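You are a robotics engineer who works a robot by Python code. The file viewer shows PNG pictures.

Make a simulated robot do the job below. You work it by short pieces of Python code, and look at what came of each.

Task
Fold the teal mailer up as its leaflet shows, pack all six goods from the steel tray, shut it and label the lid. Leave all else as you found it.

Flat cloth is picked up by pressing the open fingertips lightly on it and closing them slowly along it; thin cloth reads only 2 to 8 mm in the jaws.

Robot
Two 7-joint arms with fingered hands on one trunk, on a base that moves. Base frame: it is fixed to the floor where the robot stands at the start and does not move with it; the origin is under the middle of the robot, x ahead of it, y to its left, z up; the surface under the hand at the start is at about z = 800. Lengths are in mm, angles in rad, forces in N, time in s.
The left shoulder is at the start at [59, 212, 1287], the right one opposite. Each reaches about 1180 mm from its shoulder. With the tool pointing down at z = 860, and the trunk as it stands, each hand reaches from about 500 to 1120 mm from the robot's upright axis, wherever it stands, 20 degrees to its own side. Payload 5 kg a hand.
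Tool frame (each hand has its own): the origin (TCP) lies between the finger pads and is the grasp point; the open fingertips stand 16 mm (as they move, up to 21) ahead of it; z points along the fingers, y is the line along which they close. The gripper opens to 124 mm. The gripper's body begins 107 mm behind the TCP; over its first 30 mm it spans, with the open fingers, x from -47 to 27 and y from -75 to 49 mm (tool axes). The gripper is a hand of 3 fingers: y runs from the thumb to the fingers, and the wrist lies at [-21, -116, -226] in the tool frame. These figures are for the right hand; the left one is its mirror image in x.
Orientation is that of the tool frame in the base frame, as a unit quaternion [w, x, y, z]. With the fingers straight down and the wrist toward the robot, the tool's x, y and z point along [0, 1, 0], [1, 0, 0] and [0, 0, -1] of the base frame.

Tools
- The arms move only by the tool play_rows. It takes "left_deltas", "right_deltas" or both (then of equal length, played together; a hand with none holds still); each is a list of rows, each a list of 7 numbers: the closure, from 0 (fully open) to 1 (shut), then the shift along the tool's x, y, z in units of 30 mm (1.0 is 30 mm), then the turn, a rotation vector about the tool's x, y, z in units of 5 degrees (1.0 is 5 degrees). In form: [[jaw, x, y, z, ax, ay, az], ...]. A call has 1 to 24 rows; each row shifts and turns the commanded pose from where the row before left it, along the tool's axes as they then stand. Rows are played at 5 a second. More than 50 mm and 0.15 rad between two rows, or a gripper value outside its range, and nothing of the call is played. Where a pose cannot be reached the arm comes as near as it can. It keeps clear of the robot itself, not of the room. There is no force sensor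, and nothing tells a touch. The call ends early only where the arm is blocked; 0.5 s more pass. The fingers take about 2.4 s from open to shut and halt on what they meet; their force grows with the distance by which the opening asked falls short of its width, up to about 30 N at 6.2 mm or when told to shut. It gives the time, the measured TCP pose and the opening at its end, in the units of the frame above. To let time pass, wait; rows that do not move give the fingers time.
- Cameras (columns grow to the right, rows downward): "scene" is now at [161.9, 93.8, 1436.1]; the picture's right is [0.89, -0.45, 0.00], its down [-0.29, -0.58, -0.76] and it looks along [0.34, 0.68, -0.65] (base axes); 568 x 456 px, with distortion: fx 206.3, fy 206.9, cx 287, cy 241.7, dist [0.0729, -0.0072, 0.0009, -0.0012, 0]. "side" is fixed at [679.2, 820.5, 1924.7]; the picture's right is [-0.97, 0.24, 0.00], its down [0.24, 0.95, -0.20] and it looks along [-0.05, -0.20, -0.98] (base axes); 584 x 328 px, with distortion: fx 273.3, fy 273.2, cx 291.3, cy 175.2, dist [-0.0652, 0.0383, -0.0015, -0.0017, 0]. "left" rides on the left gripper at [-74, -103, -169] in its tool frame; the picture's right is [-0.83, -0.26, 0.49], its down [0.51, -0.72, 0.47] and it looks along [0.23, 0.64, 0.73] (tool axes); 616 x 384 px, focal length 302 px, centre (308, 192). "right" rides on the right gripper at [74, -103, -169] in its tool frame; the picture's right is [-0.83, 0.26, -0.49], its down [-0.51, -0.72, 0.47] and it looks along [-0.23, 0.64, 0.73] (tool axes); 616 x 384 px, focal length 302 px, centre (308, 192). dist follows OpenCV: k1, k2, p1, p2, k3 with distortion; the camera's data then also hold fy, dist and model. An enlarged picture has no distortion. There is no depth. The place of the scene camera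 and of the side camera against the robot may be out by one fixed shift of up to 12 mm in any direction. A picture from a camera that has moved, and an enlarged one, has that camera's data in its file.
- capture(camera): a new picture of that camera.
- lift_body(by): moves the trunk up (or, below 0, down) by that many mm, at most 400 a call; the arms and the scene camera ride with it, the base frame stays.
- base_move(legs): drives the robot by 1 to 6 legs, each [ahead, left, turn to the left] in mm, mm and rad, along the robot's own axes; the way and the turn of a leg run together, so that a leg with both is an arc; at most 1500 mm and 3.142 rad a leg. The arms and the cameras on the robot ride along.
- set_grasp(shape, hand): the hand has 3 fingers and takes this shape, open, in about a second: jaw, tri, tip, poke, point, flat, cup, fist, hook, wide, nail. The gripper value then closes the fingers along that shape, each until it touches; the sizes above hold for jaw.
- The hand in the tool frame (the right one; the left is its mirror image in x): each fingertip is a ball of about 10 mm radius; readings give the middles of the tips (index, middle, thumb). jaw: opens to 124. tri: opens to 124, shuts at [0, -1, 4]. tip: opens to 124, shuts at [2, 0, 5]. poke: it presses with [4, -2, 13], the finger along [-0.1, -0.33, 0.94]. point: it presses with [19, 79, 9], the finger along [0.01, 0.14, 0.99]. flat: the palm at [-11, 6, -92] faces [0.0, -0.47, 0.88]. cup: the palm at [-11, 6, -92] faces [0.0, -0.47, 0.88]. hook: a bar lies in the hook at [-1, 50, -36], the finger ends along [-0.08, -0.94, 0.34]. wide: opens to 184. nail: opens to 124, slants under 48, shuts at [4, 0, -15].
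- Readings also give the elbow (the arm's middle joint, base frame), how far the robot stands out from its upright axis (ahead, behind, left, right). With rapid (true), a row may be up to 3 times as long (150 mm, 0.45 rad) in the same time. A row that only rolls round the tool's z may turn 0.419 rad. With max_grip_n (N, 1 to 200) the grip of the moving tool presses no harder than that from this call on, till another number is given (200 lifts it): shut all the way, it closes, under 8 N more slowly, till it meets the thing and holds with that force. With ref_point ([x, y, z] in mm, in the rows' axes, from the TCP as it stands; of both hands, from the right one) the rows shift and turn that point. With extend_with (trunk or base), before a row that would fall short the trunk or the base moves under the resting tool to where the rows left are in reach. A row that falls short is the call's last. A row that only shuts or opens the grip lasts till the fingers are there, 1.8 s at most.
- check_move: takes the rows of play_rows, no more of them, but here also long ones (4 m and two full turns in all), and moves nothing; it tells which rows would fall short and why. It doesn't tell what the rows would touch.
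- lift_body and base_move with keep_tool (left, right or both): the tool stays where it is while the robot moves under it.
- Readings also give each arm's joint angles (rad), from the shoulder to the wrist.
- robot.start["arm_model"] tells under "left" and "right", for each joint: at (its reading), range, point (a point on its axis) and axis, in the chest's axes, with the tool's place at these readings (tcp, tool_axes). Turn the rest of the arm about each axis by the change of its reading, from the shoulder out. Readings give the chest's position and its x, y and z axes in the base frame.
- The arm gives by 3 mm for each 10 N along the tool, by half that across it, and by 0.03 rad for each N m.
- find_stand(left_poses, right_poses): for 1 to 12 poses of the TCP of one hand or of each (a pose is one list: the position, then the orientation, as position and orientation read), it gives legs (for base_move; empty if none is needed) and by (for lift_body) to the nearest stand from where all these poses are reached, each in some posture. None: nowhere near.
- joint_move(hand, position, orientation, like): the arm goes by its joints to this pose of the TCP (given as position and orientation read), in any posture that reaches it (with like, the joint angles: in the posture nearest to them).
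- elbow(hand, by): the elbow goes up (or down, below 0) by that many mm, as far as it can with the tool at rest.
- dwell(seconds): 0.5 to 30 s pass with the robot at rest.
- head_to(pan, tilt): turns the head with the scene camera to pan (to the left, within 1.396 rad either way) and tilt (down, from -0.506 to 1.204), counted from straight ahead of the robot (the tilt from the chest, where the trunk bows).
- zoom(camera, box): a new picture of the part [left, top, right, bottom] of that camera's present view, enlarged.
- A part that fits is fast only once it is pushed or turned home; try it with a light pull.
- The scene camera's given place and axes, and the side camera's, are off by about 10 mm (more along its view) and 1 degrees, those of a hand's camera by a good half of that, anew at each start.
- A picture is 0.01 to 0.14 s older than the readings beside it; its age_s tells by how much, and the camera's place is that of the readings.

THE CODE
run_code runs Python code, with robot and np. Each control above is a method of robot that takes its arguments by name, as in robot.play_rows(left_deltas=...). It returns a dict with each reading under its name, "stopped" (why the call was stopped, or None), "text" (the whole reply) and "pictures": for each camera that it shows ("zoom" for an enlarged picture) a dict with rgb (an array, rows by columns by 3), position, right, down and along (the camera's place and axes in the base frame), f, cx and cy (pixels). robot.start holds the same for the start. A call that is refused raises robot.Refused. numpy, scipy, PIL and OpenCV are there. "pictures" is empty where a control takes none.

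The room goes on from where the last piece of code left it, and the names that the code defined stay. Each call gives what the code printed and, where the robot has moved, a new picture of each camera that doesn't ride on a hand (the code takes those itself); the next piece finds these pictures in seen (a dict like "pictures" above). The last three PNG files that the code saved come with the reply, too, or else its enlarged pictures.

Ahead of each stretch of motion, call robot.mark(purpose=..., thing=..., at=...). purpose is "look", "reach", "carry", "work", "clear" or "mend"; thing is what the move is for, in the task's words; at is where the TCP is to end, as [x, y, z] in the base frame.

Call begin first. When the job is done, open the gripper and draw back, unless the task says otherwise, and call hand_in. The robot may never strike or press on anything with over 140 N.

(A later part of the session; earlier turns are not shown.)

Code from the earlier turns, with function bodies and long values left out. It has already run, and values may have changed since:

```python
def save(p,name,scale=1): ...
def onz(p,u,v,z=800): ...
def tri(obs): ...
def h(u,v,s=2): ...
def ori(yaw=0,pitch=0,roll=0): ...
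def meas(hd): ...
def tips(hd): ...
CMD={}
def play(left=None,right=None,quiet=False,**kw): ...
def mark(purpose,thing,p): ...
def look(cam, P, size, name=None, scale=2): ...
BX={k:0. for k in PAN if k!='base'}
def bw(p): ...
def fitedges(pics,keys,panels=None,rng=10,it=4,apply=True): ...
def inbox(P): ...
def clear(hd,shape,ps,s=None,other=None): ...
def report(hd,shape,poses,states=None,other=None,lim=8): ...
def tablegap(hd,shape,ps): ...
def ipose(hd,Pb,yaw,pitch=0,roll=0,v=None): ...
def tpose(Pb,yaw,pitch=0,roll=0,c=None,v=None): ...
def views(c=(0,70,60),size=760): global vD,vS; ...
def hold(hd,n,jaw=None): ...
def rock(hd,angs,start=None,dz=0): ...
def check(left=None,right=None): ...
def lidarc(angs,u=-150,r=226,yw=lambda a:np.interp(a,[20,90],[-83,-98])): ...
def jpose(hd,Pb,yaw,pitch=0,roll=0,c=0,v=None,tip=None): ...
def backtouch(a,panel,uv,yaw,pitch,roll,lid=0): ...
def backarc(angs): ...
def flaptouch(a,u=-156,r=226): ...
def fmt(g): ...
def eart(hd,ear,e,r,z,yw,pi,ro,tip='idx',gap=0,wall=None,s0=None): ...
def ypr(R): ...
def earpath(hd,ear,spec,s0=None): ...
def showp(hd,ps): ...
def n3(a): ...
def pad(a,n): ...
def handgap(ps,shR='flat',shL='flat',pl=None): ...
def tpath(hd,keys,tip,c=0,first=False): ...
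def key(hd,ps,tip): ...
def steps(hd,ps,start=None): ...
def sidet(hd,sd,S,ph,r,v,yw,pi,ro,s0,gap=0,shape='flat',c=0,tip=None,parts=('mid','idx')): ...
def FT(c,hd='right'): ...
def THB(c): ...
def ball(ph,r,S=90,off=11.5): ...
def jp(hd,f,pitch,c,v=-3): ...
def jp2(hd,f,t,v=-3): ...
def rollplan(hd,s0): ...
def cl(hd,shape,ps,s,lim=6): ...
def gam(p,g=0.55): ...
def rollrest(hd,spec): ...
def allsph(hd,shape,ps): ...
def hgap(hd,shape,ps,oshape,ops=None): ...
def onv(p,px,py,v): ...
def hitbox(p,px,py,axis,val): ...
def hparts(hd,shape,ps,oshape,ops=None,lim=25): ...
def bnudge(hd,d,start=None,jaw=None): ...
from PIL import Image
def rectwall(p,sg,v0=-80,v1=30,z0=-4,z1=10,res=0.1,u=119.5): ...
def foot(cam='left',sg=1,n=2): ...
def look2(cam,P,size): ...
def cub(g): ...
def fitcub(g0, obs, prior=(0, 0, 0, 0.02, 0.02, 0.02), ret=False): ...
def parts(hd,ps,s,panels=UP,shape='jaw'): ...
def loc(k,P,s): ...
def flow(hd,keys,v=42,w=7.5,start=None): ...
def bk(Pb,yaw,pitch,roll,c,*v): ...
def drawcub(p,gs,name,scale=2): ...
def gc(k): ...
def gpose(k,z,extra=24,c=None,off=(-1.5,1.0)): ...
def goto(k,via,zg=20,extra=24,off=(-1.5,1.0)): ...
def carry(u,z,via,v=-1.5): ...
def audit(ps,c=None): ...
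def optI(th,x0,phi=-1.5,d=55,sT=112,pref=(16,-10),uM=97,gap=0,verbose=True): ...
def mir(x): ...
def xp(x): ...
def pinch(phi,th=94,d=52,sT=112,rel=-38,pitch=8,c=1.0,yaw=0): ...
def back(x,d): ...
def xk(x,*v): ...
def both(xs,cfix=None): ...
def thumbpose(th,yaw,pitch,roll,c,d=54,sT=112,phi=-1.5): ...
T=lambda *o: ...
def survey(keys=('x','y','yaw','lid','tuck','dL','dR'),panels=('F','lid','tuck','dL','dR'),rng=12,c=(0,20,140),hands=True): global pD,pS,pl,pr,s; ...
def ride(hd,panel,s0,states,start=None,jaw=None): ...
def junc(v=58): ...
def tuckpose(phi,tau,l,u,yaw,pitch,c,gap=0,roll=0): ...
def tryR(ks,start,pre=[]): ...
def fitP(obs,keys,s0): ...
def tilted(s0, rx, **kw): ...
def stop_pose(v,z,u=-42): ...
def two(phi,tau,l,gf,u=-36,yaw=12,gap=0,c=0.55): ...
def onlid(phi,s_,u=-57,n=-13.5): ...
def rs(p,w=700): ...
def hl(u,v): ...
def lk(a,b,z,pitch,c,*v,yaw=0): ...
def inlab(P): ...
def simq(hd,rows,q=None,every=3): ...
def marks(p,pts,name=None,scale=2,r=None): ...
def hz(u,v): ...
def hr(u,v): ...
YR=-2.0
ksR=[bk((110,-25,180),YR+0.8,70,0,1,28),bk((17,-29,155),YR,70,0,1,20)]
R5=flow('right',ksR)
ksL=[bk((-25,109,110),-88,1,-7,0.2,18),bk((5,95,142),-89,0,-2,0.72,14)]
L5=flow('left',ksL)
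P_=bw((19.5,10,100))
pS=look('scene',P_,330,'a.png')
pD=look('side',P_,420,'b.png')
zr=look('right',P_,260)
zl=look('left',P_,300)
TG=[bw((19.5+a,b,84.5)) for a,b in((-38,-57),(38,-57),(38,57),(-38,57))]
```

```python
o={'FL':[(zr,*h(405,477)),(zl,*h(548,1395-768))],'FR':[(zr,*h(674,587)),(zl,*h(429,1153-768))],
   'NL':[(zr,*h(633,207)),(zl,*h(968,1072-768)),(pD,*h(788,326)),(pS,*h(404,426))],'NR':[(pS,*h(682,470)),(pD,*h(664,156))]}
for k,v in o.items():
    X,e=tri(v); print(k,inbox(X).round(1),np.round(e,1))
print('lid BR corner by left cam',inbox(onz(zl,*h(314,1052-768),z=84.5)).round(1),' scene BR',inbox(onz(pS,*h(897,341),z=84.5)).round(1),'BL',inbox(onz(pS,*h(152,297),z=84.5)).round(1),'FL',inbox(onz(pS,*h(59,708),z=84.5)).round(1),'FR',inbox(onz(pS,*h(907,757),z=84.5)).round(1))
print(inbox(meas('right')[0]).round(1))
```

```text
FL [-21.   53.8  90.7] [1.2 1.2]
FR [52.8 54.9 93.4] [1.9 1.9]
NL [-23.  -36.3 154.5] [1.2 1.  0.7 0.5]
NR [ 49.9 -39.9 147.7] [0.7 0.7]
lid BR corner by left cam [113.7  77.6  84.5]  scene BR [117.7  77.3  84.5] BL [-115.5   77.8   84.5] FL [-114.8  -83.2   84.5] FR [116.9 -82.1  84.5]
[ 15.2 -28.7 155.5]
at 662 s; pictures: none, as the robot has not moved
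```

```python
ksR=[bk((21,-29,148),YR,70,0,1,7),bk((21.3,-37.4,134),YR,69.3,0,1,9),bk((21.3,-43,122),YR,68.6,0,1,8),bk((21.3,-46,113),YR,68,0,1,6)]
R6=flow('right',ksR)
ksL=[bk((14,65,138),-90,0,-1,0.72,9),bk((20.5,36,114),-90,0,0,0.72,10)]
L6=flow('left',ksL); print(len(R6),len(L6))
report('left','jaw',L6,other=('right','jaw',R6),lim=30); report('right','jaw',R6,lim=12)
mark('carry','label',ksR[-1][0])
play(left=L6,right=R6)
def four(P_=None,g=0.7):
    global pS,pD,zr,zl
    P_=bw((19.5,0,90)) if P_ is None else P_
    pS=look('scene',P_,330); pD=look('side',P_,420)
    zr=look('right',P_,240); zl=look('left',P_,300)
    marks(pS,TG,'a.png'); marks(pD,TG,'b.png')
    A=marks(gam(zr,g),TG); B_=marks(zl,TG); w=max(A.shape[1],B_.shape[1])
    Image.fromarray(np.vstack([np.pad(x,((0,0),(0,w-x.shape[1]),(0,0))) for x in (A,B_)])).save('c.png'); print(zr['rgb'].shape,zl['rgb'].shape)
    for hd in('left','right'): print(hd,inbox(meas(hd)[0]).round(1),[inbox(t).round(1).tolist() for t in tips(hd)])
four()
```

```text
7 8
left 8 rows: idx-lid 13@7, th-lid 13@7, mid-lid 13@7, mid-B 27@7
right 7 rows: th-lid 5@6, th-tuck 5@6, th-F 6@6
left p [  42.  -100.4  116.1] ypr [-99.8  -0.1   0. ] err [ 0.5 -2.   2.1] [ 0.   0.1 -0.2] w 33.6 jaw elb [-438. -294.  422.] q [ 1.82  0.55 -1.66  1.52  1.92 -0.92 -0.85]
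   tips [[67.0, -112.6, 111.1], [71.2, -90.7, 110.8], [14.2, -95.2, 112.8]] tool [[-7.7, 26.8, 4.9], [14.6, 27.2, 5.3], [0.5, -28.2, 3.4]]
right p [  29.3 -180.8  113.6] ypr [-10.2  68.1  -1.1] err [ 0.7 -1.3  0.6] [ 0.1 -0.4  0.4] w 0.0 jaw elb [ 424. -523.  179.] q [ 1.14  0.59 -1.64  2.02 -1.11 -1.65  1.69]
   tips [[22.1, -171.9, 118.4], [46.4, -176.9, 117.6], [28.8, -181.4, 103.1]] tool [[8.7, 7.2, 5.0], [-16.1, 6.3, 5.2], [0.4, -10.0, 3.3]]
(384, 616, 3) (384, 616, 3)
left [ 21.3  34.2 116.1] [[48.1, 26.4, 111.1], [48.6, 48.7, 110.8], [-6.9, 34.8, 112.8]]
right [ 22.2 -47.2 113.6] [[13.7, -39.6, 118.4], [38.5, -40.5, 117.6], [21.9, -47.9, 103.1]]
at 664 s; pictures: scene, side, a.png, b.png, c.png
```

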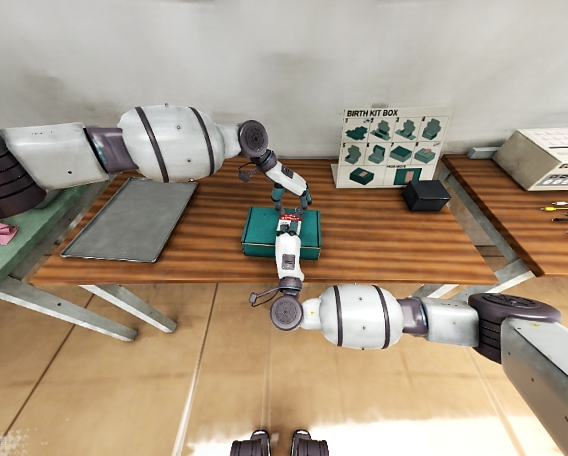

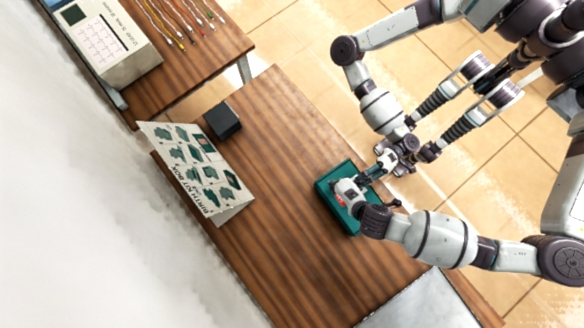

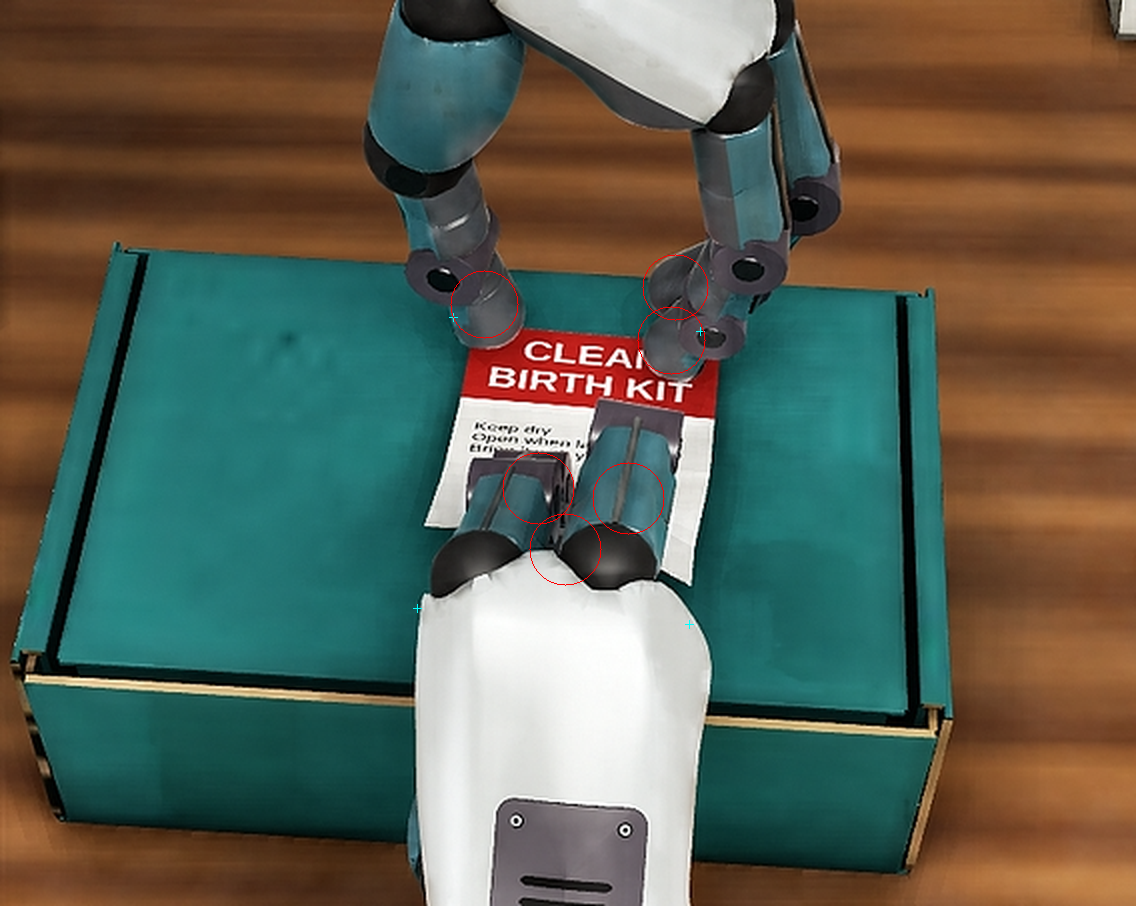

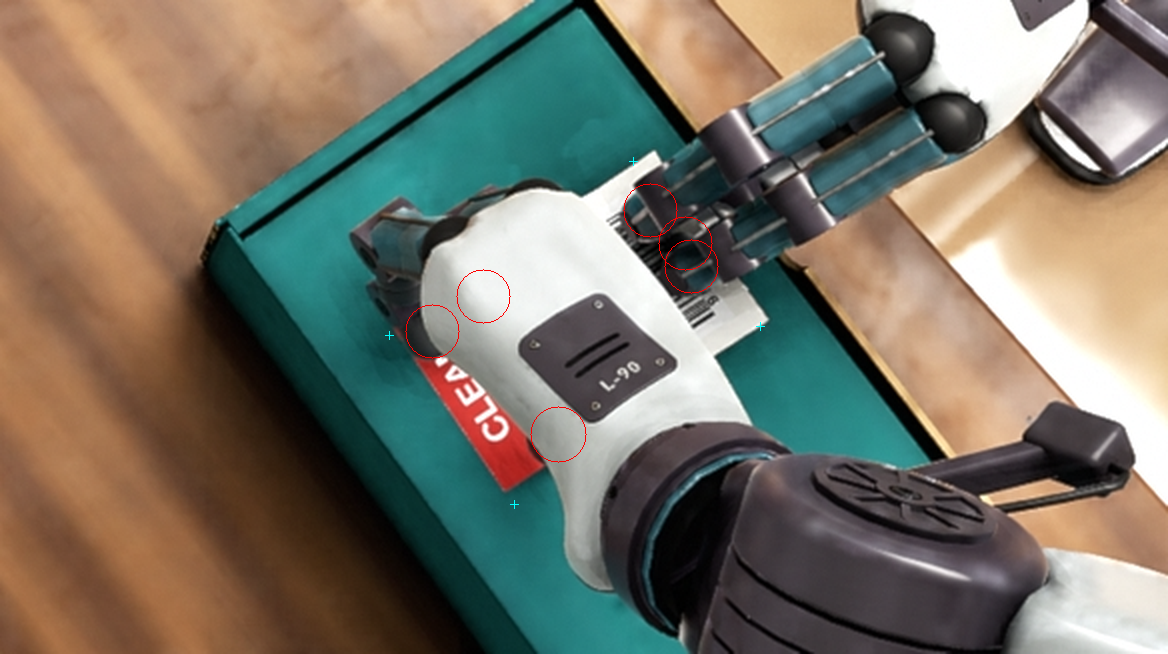

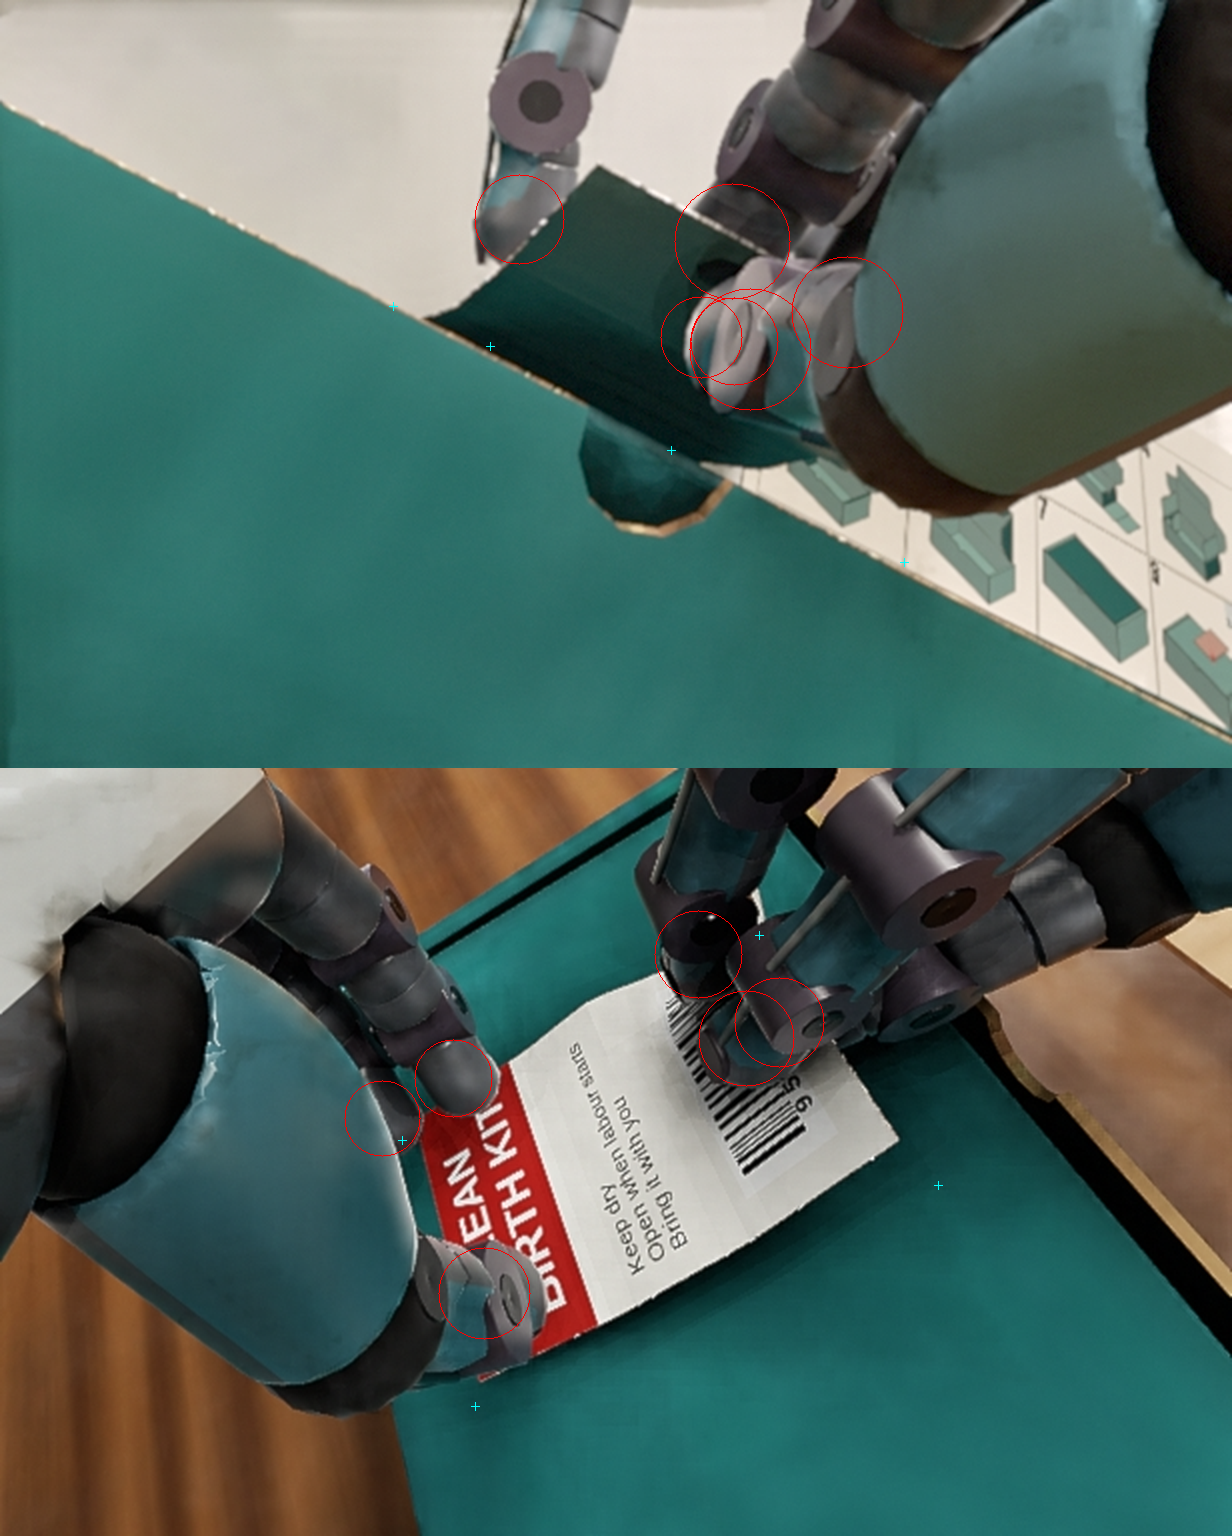

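```python
o={'FL':[(pD,*h(505,492)),(zl,*h(478,1381-768))],'NL':[(zr,*h(598,166)),(zl,*h(899,1140-768)),(pD,*h(768,319)),(pS,*h(425,526))],'NR':[(pS,*h(691,586)),(pD,*h(654,151))],
 'redL':[(pS,*h(459,396)),(zl,*h(598,1324-768))],'redR':[(pS,*h(715,418)),(zl,*h(508,1062-768))]}
for k,v in o.items():
    X,e=tri(v); print(k,inbox(X).round(1),np.round(e,1))
print([inbox(onz(pS,*h(*q),z=85)).round(1) for q in((525,329),(640,337),(469,350),(719,362))])
```

```text
FL [-12.7  56.2  81.2] [0.4 0.4]
NL [-16.7 -52.3 115. ] [0.9 1.1 1.  0.6]
NR [ 56.2 -59.2 104.5] [0.6 0.6]
redL [-14.1  21.1  87.3] [0.6 0.6]
redR [62.2 18.7 86.4] [0.8 0.8]
[array([ 3.8, 53.1, 85. ]), array([39.1, 52.6, 85. ]), array([-12.5,  42.9,  85. ]), array([63.5, 44. , 85. ])]
at 664 s; pictures: none, as the robot has not moved
```

```python
def P3(k): return (k[0],ori(*k[1:4]),k[4])
R7=[P3(bk((21.1,-45.7,113),YR+1.1,68,0,1)),P3(bk((21,-45.3,113),YR+2.2,68,0,1))]
L7=[P3(bk((21,36,z),-90,0,0,0.72)) for z in (110,106,103,100,98,96.5,96.5,96.5)]
mark('work','label',L7[-1][0])
play(left=L7,right=R7)
four()
```

```text
left p [ 43.  -99.6  99.8] ypr [-99.8  -0.2   0. ] err [ 1.1 -1.   3.3] [ 0.1  0.2 -0.2] w 33.7 jaw elb [-434. -292.  410.] q [ 1.8   0.55 -1.66  1.51  1.91 -0.91 -0.86]
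   tips [[68.1, -111.7, 94.8], [72.3, -89.8, 94.4], [15.3, -94.3, 96.5]] tool [[-7.7, 26.8, 4.9], [14.6, 27.2, 5.3], [0.5, -28.2, 3.4]]
right p [  27.5 -179.6  113.5] ypr [-9.5 67.8  0.1] err [-0.9 -0.8  0.5] [-0.1  0.1 -0. ] w 0.0 jaw elb [ 433. -525.  183.] q [ 1.15  0.61 -1.64  2.03 -1.11 -1.61  1.72]
   tips [[19.6, -171.0, 117.0], [43.4, -175.6, 117.5], [27.0, -180.2, 103.0]] tool [[9.2, 5.9, 5.3], [-15.0, 6.2, 4.5], [0.4, -10.0, 3.3]]
(384, 616, 3) (384, 616, 3)
left [22.2 35.2 99.8] [[49.0, 27.4, 94.8], [49.5, 49.7, 94.4], [-6.0, 35.8, 96.5]]
right [ 20.3 -46.3 113.5] [[11.1, -39.2, 117.0], [35.3, -39.7, 117.5], [19.9, -47.0, 103.0]]
at 666 s; pictures: scene, side, a.png, b.png, c.png
```

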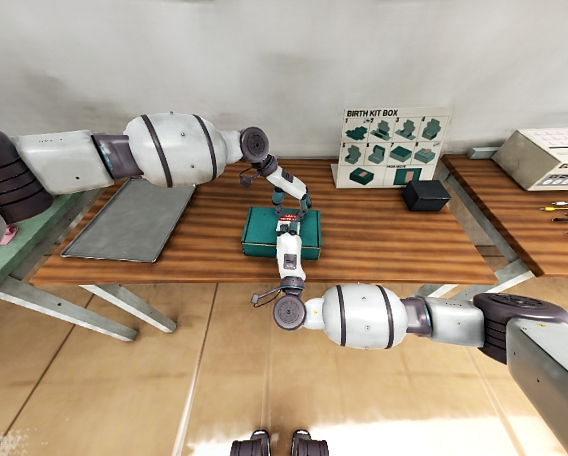

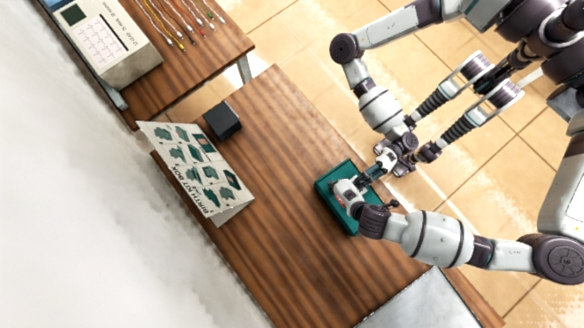

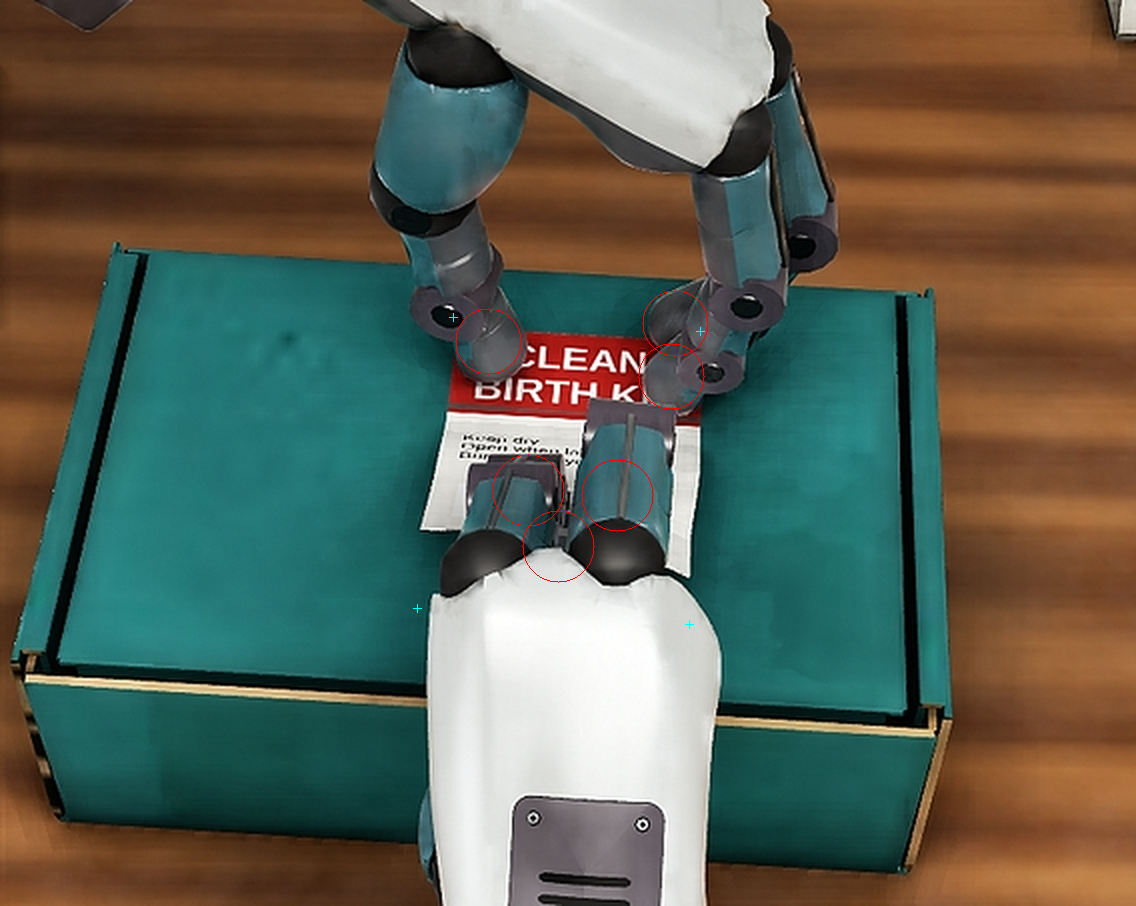

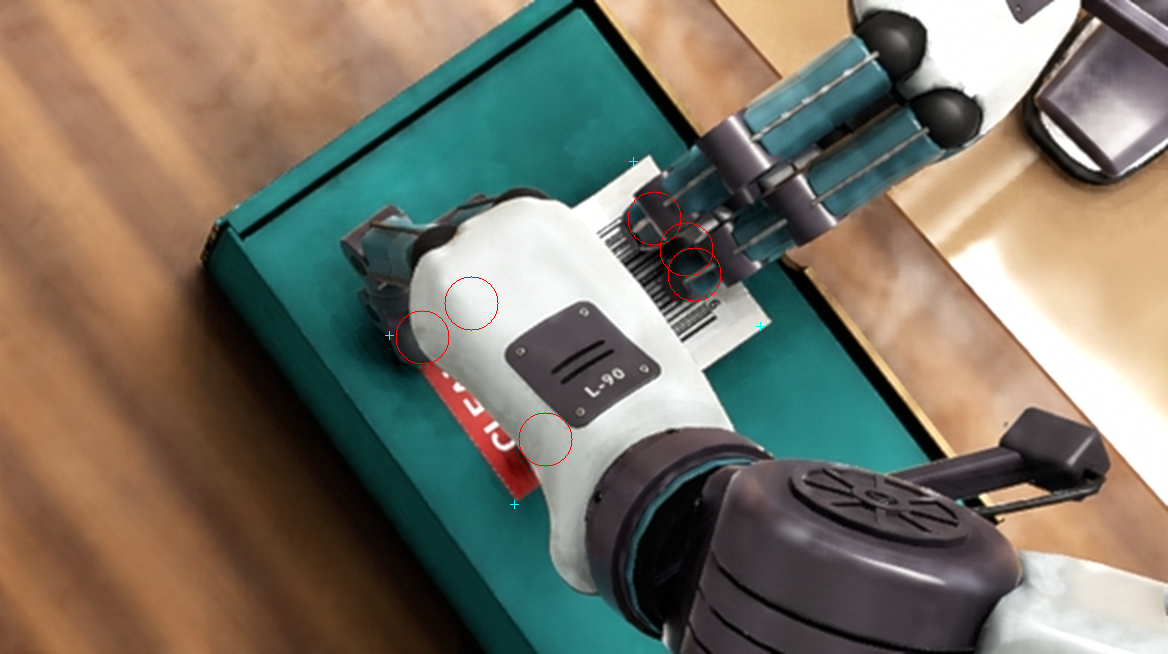

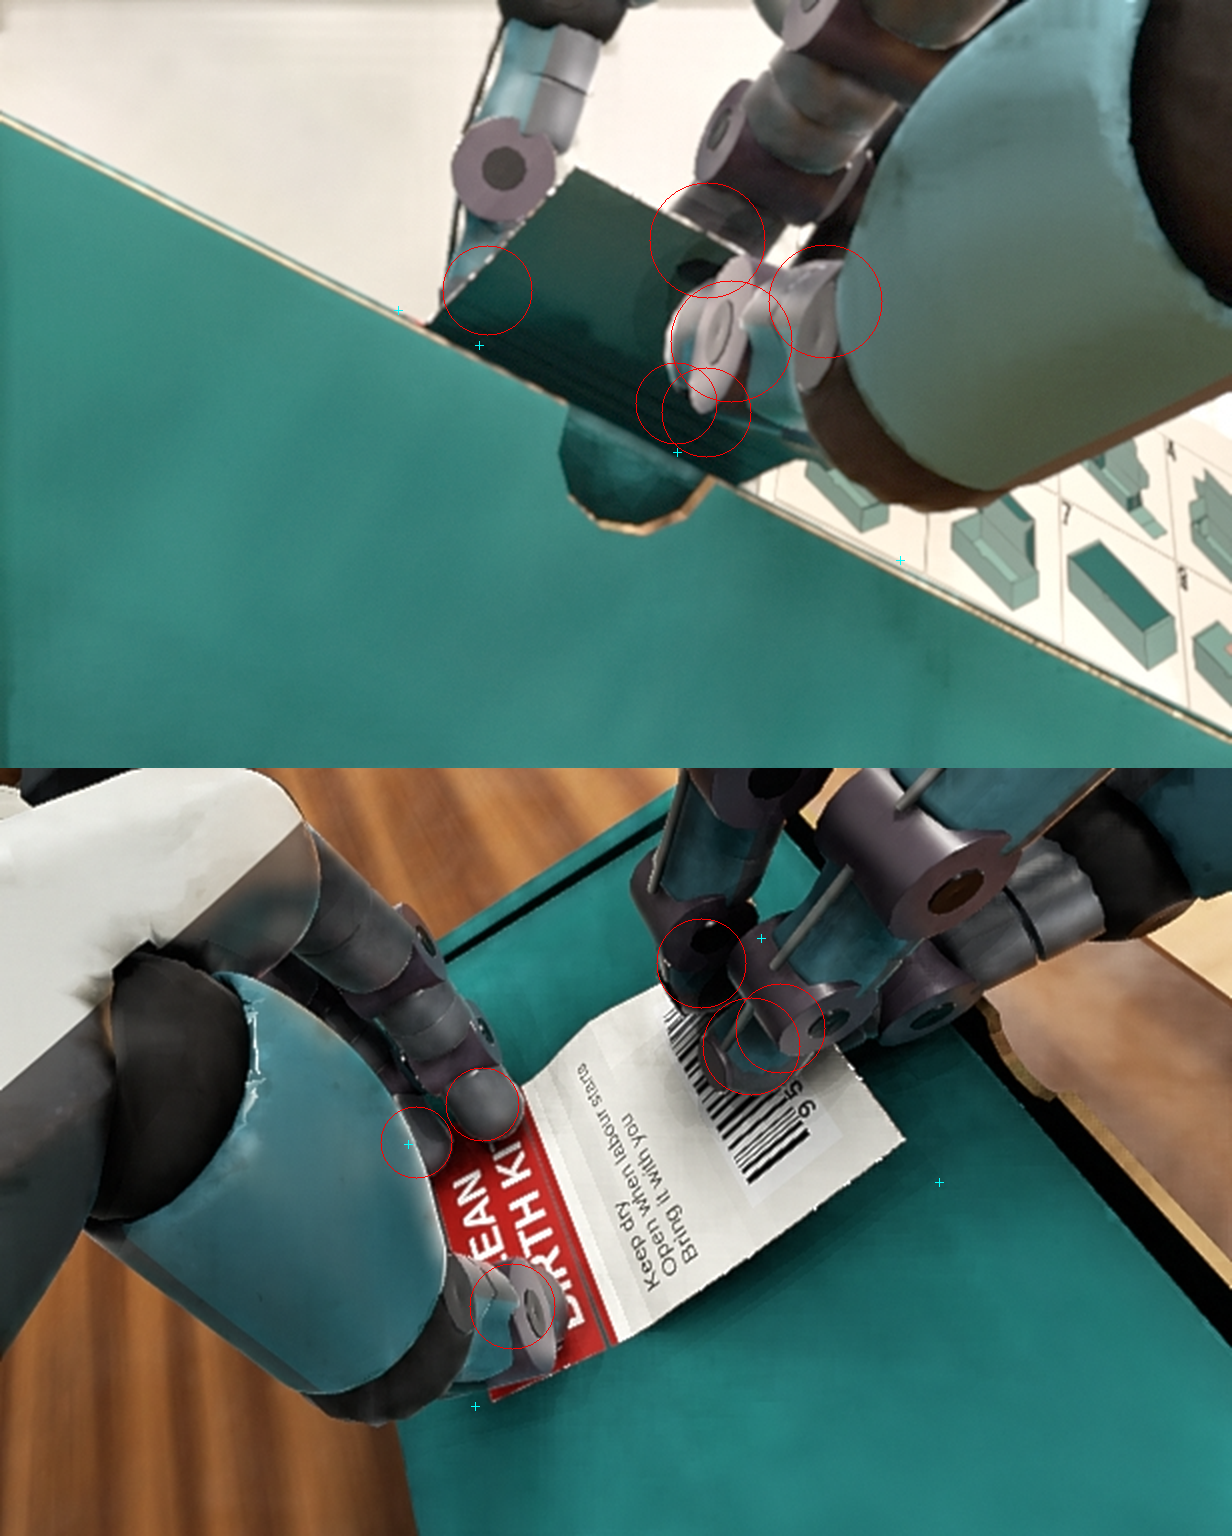

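```python
Y2=YR+2.2
R8=[P3(bk((21,-45.3,113.5),Y2,68,0,0.92)),P3(bk((21,-45.3,115),Y2,68,0,0.88)),P3(bk((21,-47,116),Y2,68,0,0.88)),P3(bk((21,-54,117),Y2,67,0,0.88)),P3(bk((21,-64,118),Y2,66,0,0.88)),P3(bk((21,-76,121),Y2,63,0,0.88)),P3(bk((21,-88,128),Y2,58,0,0.85))]
report('right','jaw',R8,lim=12)
mark('clear','label',R8[-1][0])
play(right=R8)
four()
```

```text
right 7 rows: th-tuck 1@1, th-lid 1@1, th-F 3@1
right p [  21.2 -221.9  127.3] ypr [-9.3 58.1 -0.2] err [-0.1 -1.1 -0.7] [ 0.1 -0.1 -0.1] w 19.0 jaw elb [ 439. -536.  185.] q [ 1.13  0.63 -1.6   2.2  -0.95 -1.65  1.58]
   tips [[14.3, -207.2, 140.9], [38.0, -209.8, 141.1], [19.3, -230.6, 105.5]] tool [[9.2, 18.6, 4.2], [-14.6, 19.5, 5.2], [0.5, -23.2, 4.0]]
(384, 616, 3) (384, 616, 3)
left [23.9 35.6 99.6] [[50.7, 27.9, 94.7], [51.1, 50.2, 94.3], [-4.3, 36.2, 96.2]]
right [ 21.1 -89.1 127.3] [[11.8, -75.7, 140.9], [35.6, -74.3, 141.1], [20.6, -97.9, 105.5]]
at 669 s; pictures: scene, side, a.png, b.png, c.png
```

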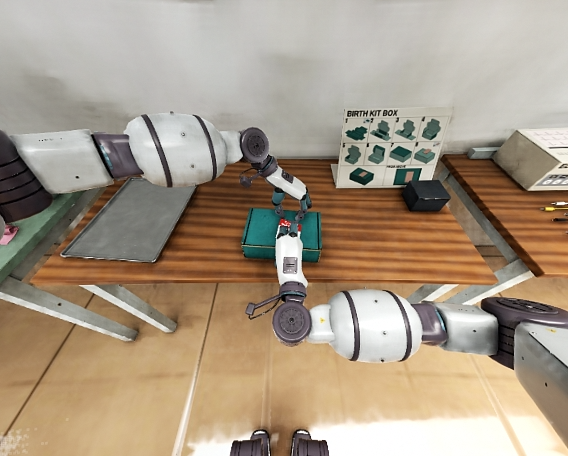

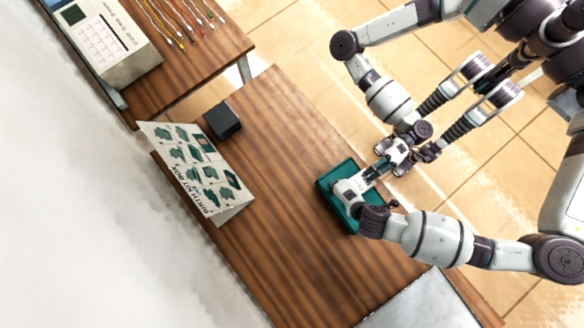

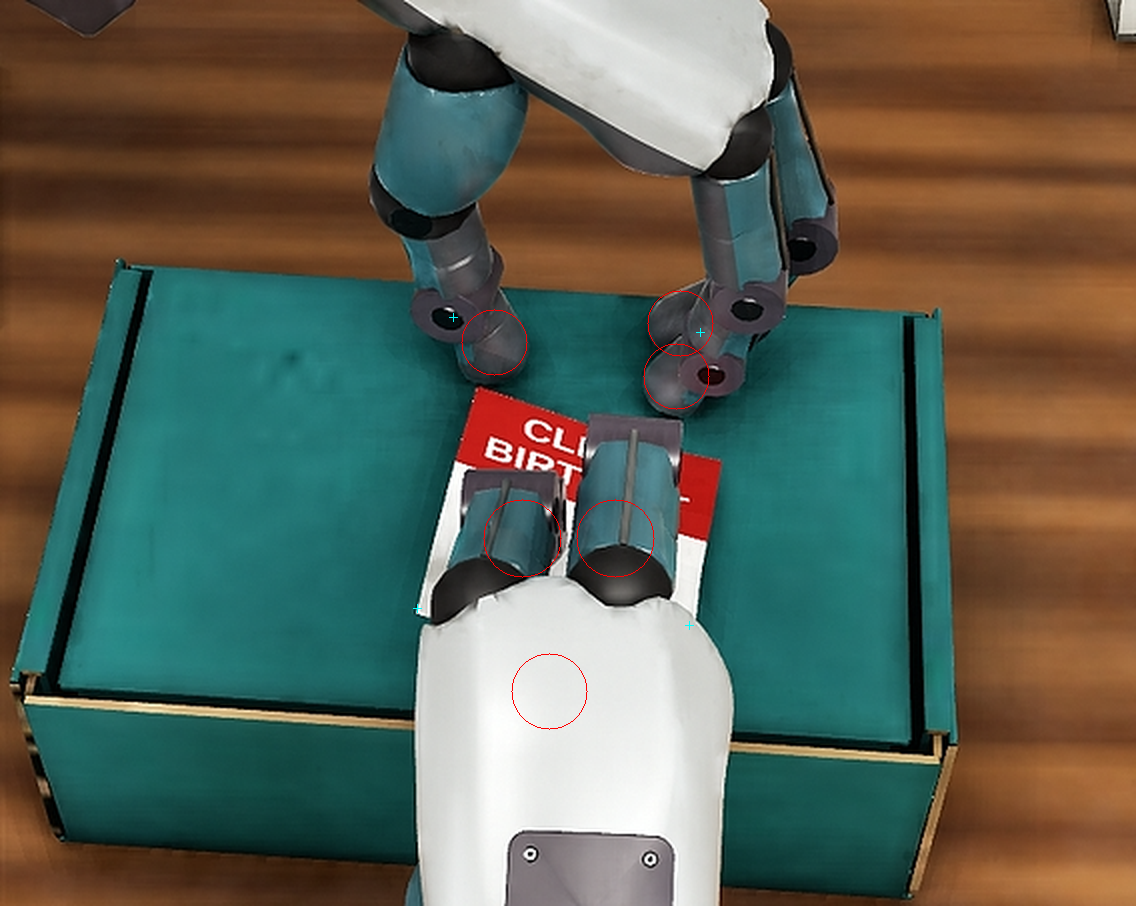

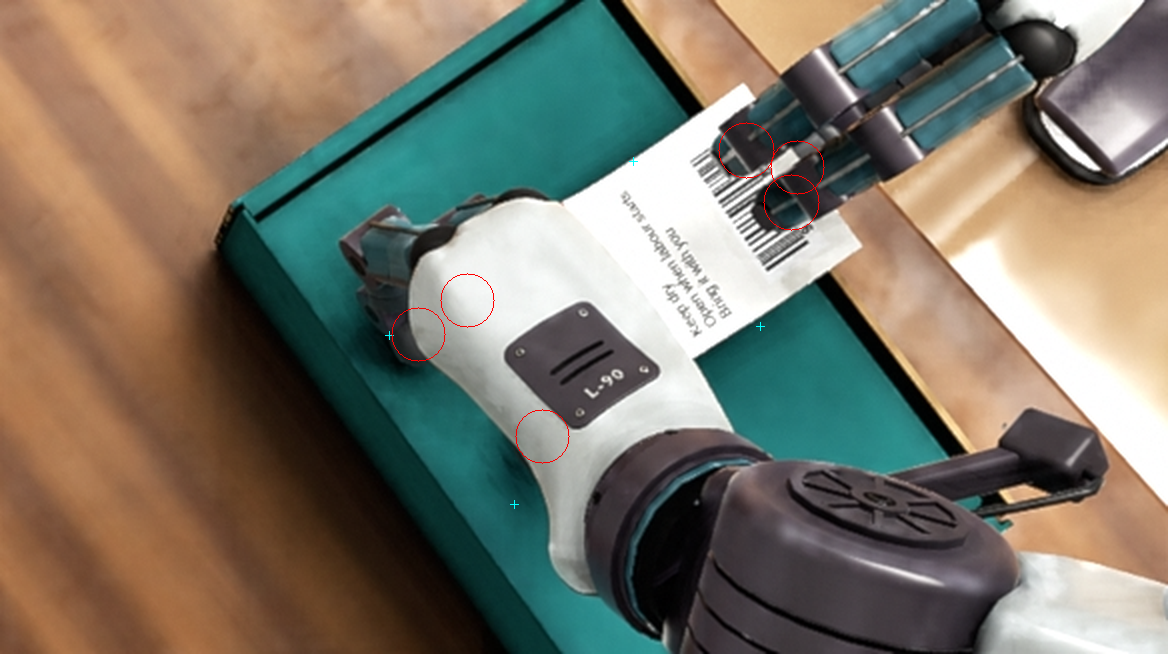

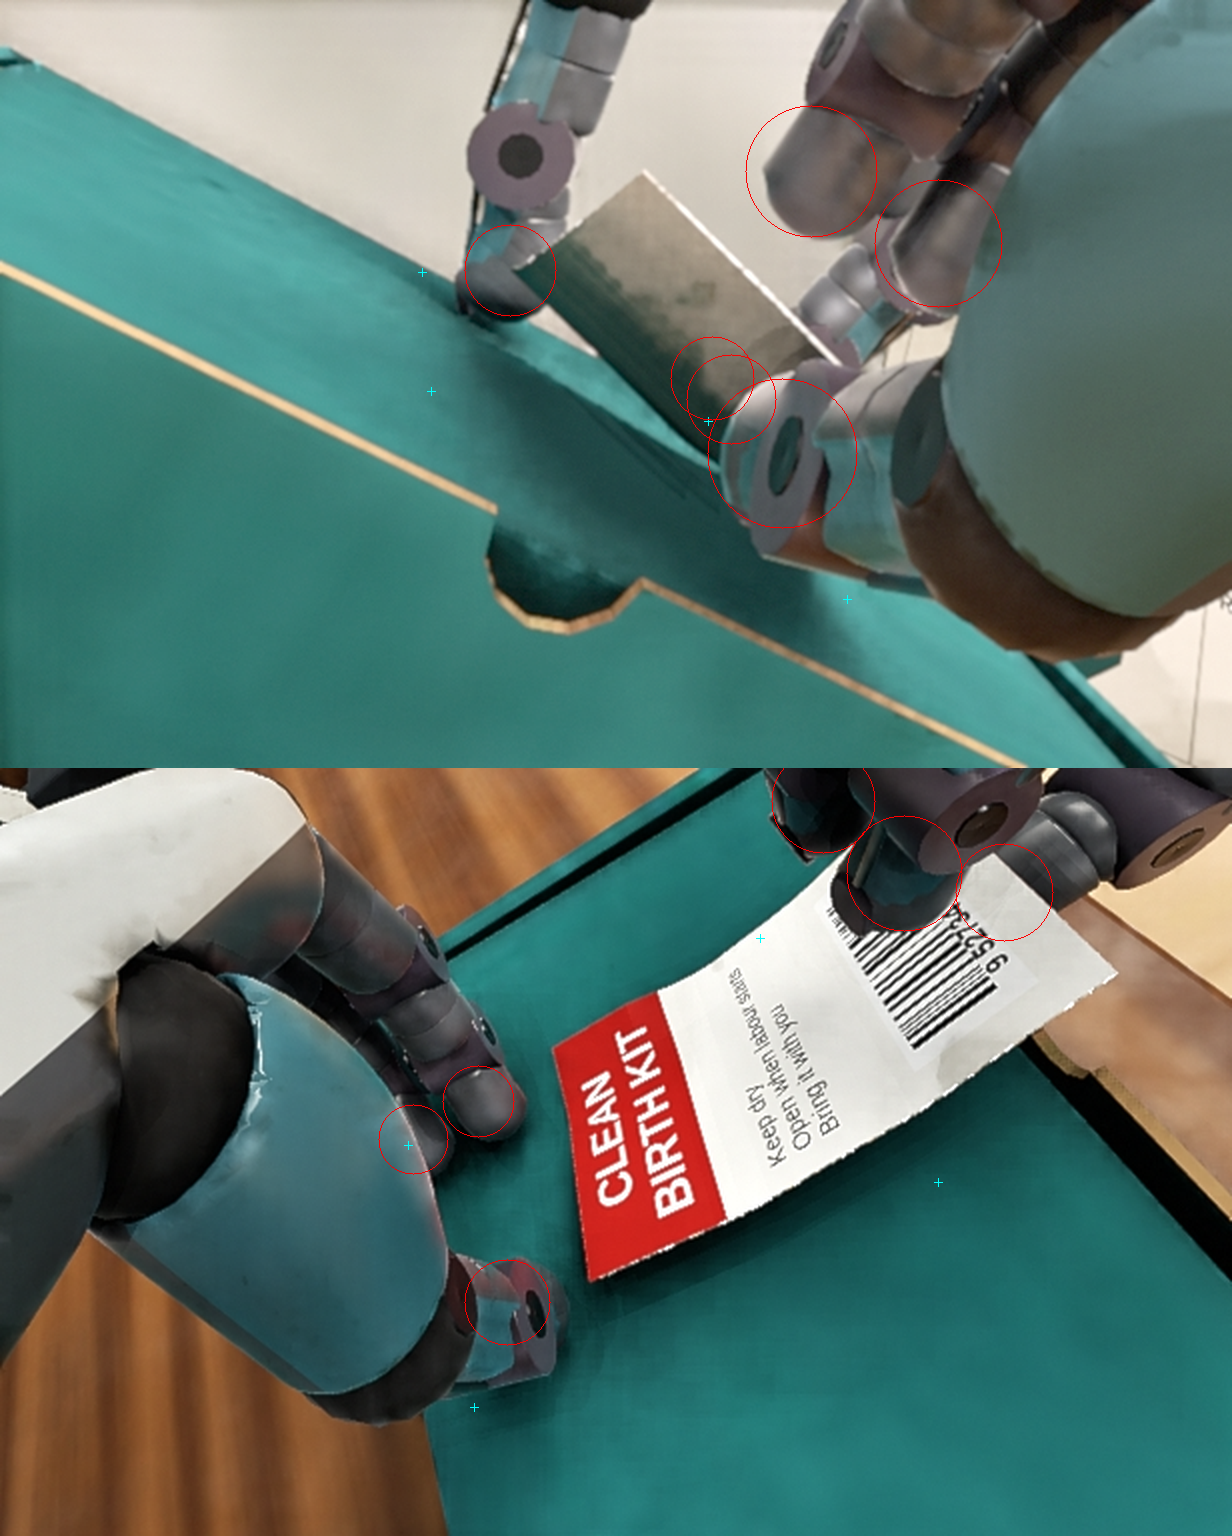

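```python
o={'FL':[(zr,*h(512,268)),(zl,*h(591,1282-768)),(pS,*h(480,388))],'FR':[(pS,*h(721,461)),(zl,*h(552,1046-768))],
'NL':[(zr,*h(645,172)),(zl,*h(1117,975-768)),(pD,*h(862,244)),(pS,*h(415,612))]}
pm,Rm=meas('right')
for k,v in o.items():
    X,e=tri(v); print(k,inbox(X).round(1),np.round(e,1),'tool',(Rm.T@(X-pm)).round(1))
Tt=tips('right')[2]
a=look('right',Tt+[0,5,10],70); b=look('left',Tt+[0,0,10],90); c=look('side',Tt+[0,0,10],150)
save(gam(a,0.6),'a.png',2); save(gam(b,0.7),'b.png',2); save(gam(c,0.8),'c.png',2)
s=fitedges([pS,pD],['x','y','yaw'],panels=['F','B','spL','spR','SR','SL'],rng=12,apply=False)
```

```text
FL [-7.8 15.5 98.1] [0.9 1.7 1. ] tool [ 28.7  30.5 104.3]
FR [64.8  6.5 81.9] [0.6 0.6] tool [-43.9  11.7 105. ]
NL [-14.6 -91.7 128.1] [1.7 1.5 0.4 0.1] tool [35.7 -0.6 -2.6]
fit {'x': 16.7, 'y': -136.1, 'yaw': -9.8} n [199, 119] med 0.76
at 669 s; pictures: a.png, b.png, c.png
```

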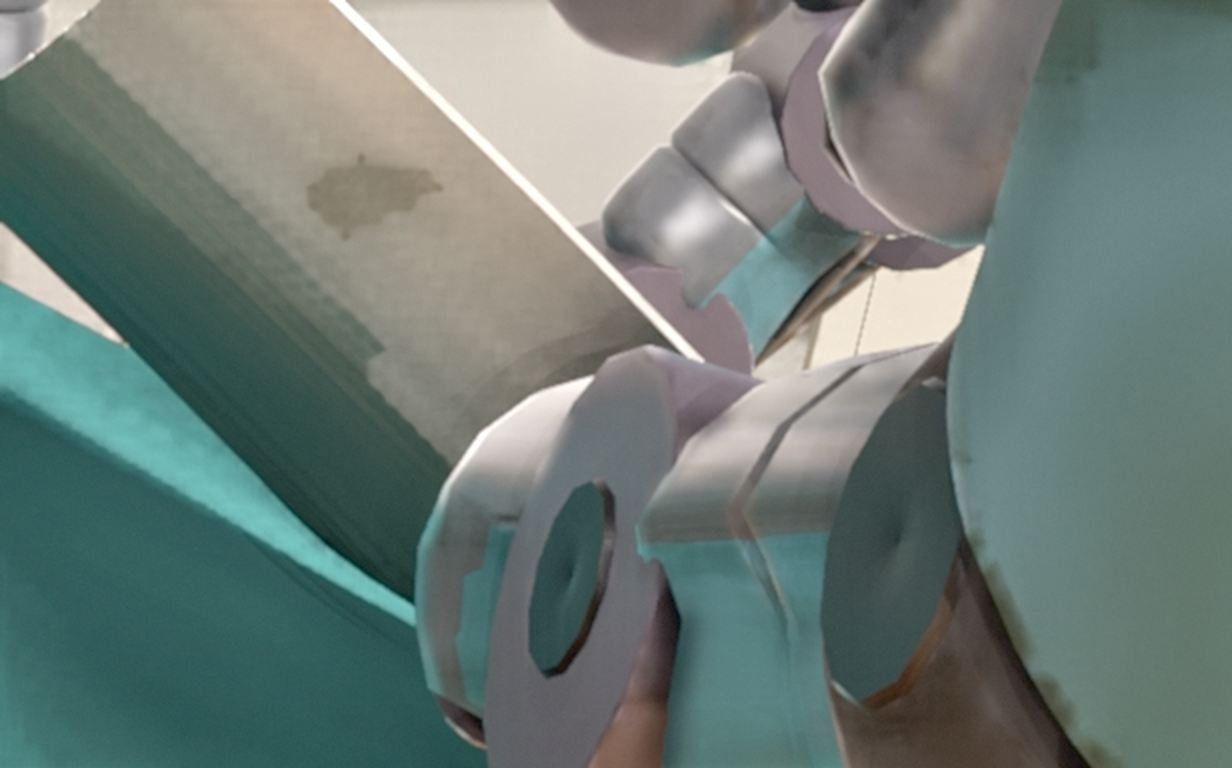

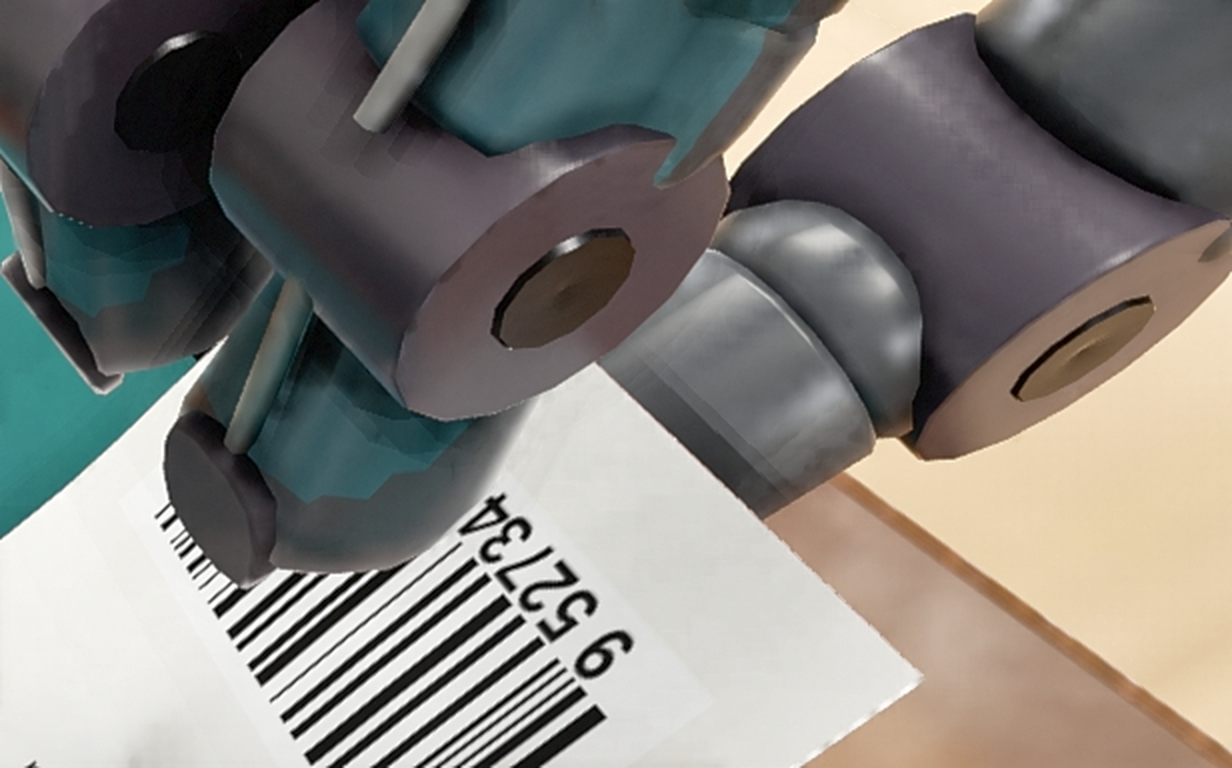

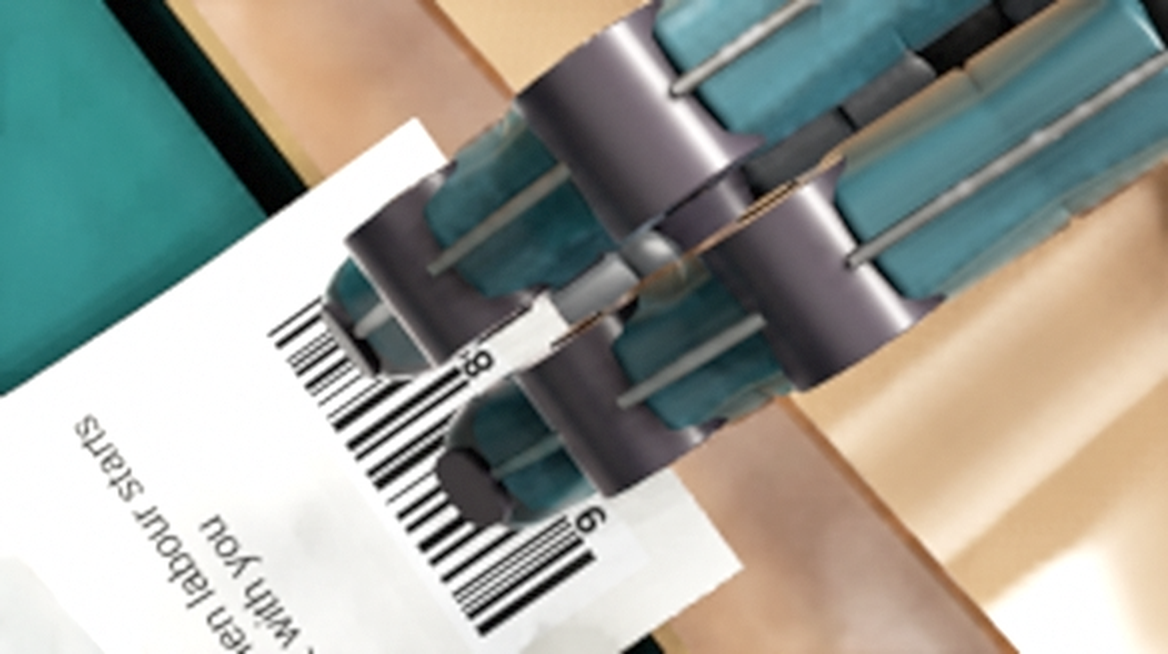

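```python
BX.update(x=s['x'],y=s['y'],yaw=s['yaw'])
TG=[bw((19.5+a,b,84.5)) for a,b in((-38,-57),(38,-57),(38,57),(-38,57))]
print(inbox(CMD['right'][0]).round(1),inbox(CMD['left'][0]).round(1))
mark('mend','label',bw((20.5,-50,113)))
c0=(CMD['right'][0],CMD['right'][1],1.0)
play(right=[c0,c0],max_grip_n=6)
L9=flow('left',[bk((20,44,112),-90,0,0,0.72,9),bk((20,68,140),-90,0,0,0.72,14)])
R9=flow('right',[bk((20,-76,150),0,66,0,1,12),bk((20,-36,158),0,70,0,1,14)])
print(len(L9),len(R9)); report('left','jaw',L9,other=('right','jaw',R9),lim=20)
play(left=L9,right=R9)
four(bw((19.5,5,105)))
```

```text
[ 18.9 -82.7 128. ] [18.5 41.3 96.5]
right p [  21.1 -221.8  127.4] ypr [-9.3 58.1 -0.2] err [-0.2 -1.  -0.6] [ 0.1 -0.1 -0.1] w 3.6 jaw elb [ 439. -536.  185.] q [ 1.13  0.63 -1.6   2.2  -0.95 -1.65  1.58]
   tips [[12.8, -214.1, 129.7], [37.5, -216.9, 130.9], [20.3, -226.1, 114.8]] tool [[9.4, 5.3, 4.1], [-15.4, 6.9, 4.6], [0.1, -13.0, 3.0]]
5 5
left 5 rows: idx-lid 3@0, th-lid 3@0, mid-lid 3@0, mid-B 16@0
left p [ 48.5 -74.3 140.3] ypr [-99.7   0.1   0.1] err [ 0.6 -1.8  0.3] [ 0.1 -0.1  0.1] w 34.4 jaw elb [-421. -286.  430.] q [ 1.84  0.52 -1.64  1.45  1.97 -0.96 -0.88]
   tips [[73.7, -86.4, 135.4], [77.8, -64.5, 135.1], [20.8, -69.1, 136.8]] tool [[-7.7, 26.8, 4.9], [14.6, 27.2, 5.3], [0.5, -28.2, 3.4]]
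right p [  32.1 -176.1  157.8] ypr [-9.4 70.  -0.5] err [ 1.8 -1.1 -0.2] [-0.1 -0.2 -0.1] w 0.0 jaw elb [ 438. -513.  195.] q [ 1.18  0.62 -1.62  2.09 -1.1  -1.62  1.66]
   tips [[24.1, -168.3, 160.2], [49.6, -172.5, 160.5], [31.8, -177.7, 144.6]] tool [[9.2, 4.4, 5.1], [-16.6, 4.7, 5.2], [0.1, -13.0, 3.0]]
(384, 616, 3) (384, 616, 3)
left [ 20.9  66.3 140.3] [[47.7, 58.6, 135.4], [48.1, 80.9, 135.1], [-7.3, 66.8, 136.8]]
right [ 22.  -36.8 157.8] [[12.8, -30.5, 160.2], [38.6, -30.3, 160.5], [21.9, -38.4, 144.6]]
at 672 s; pictures: scene, side, a.png, b.png, c.png
```

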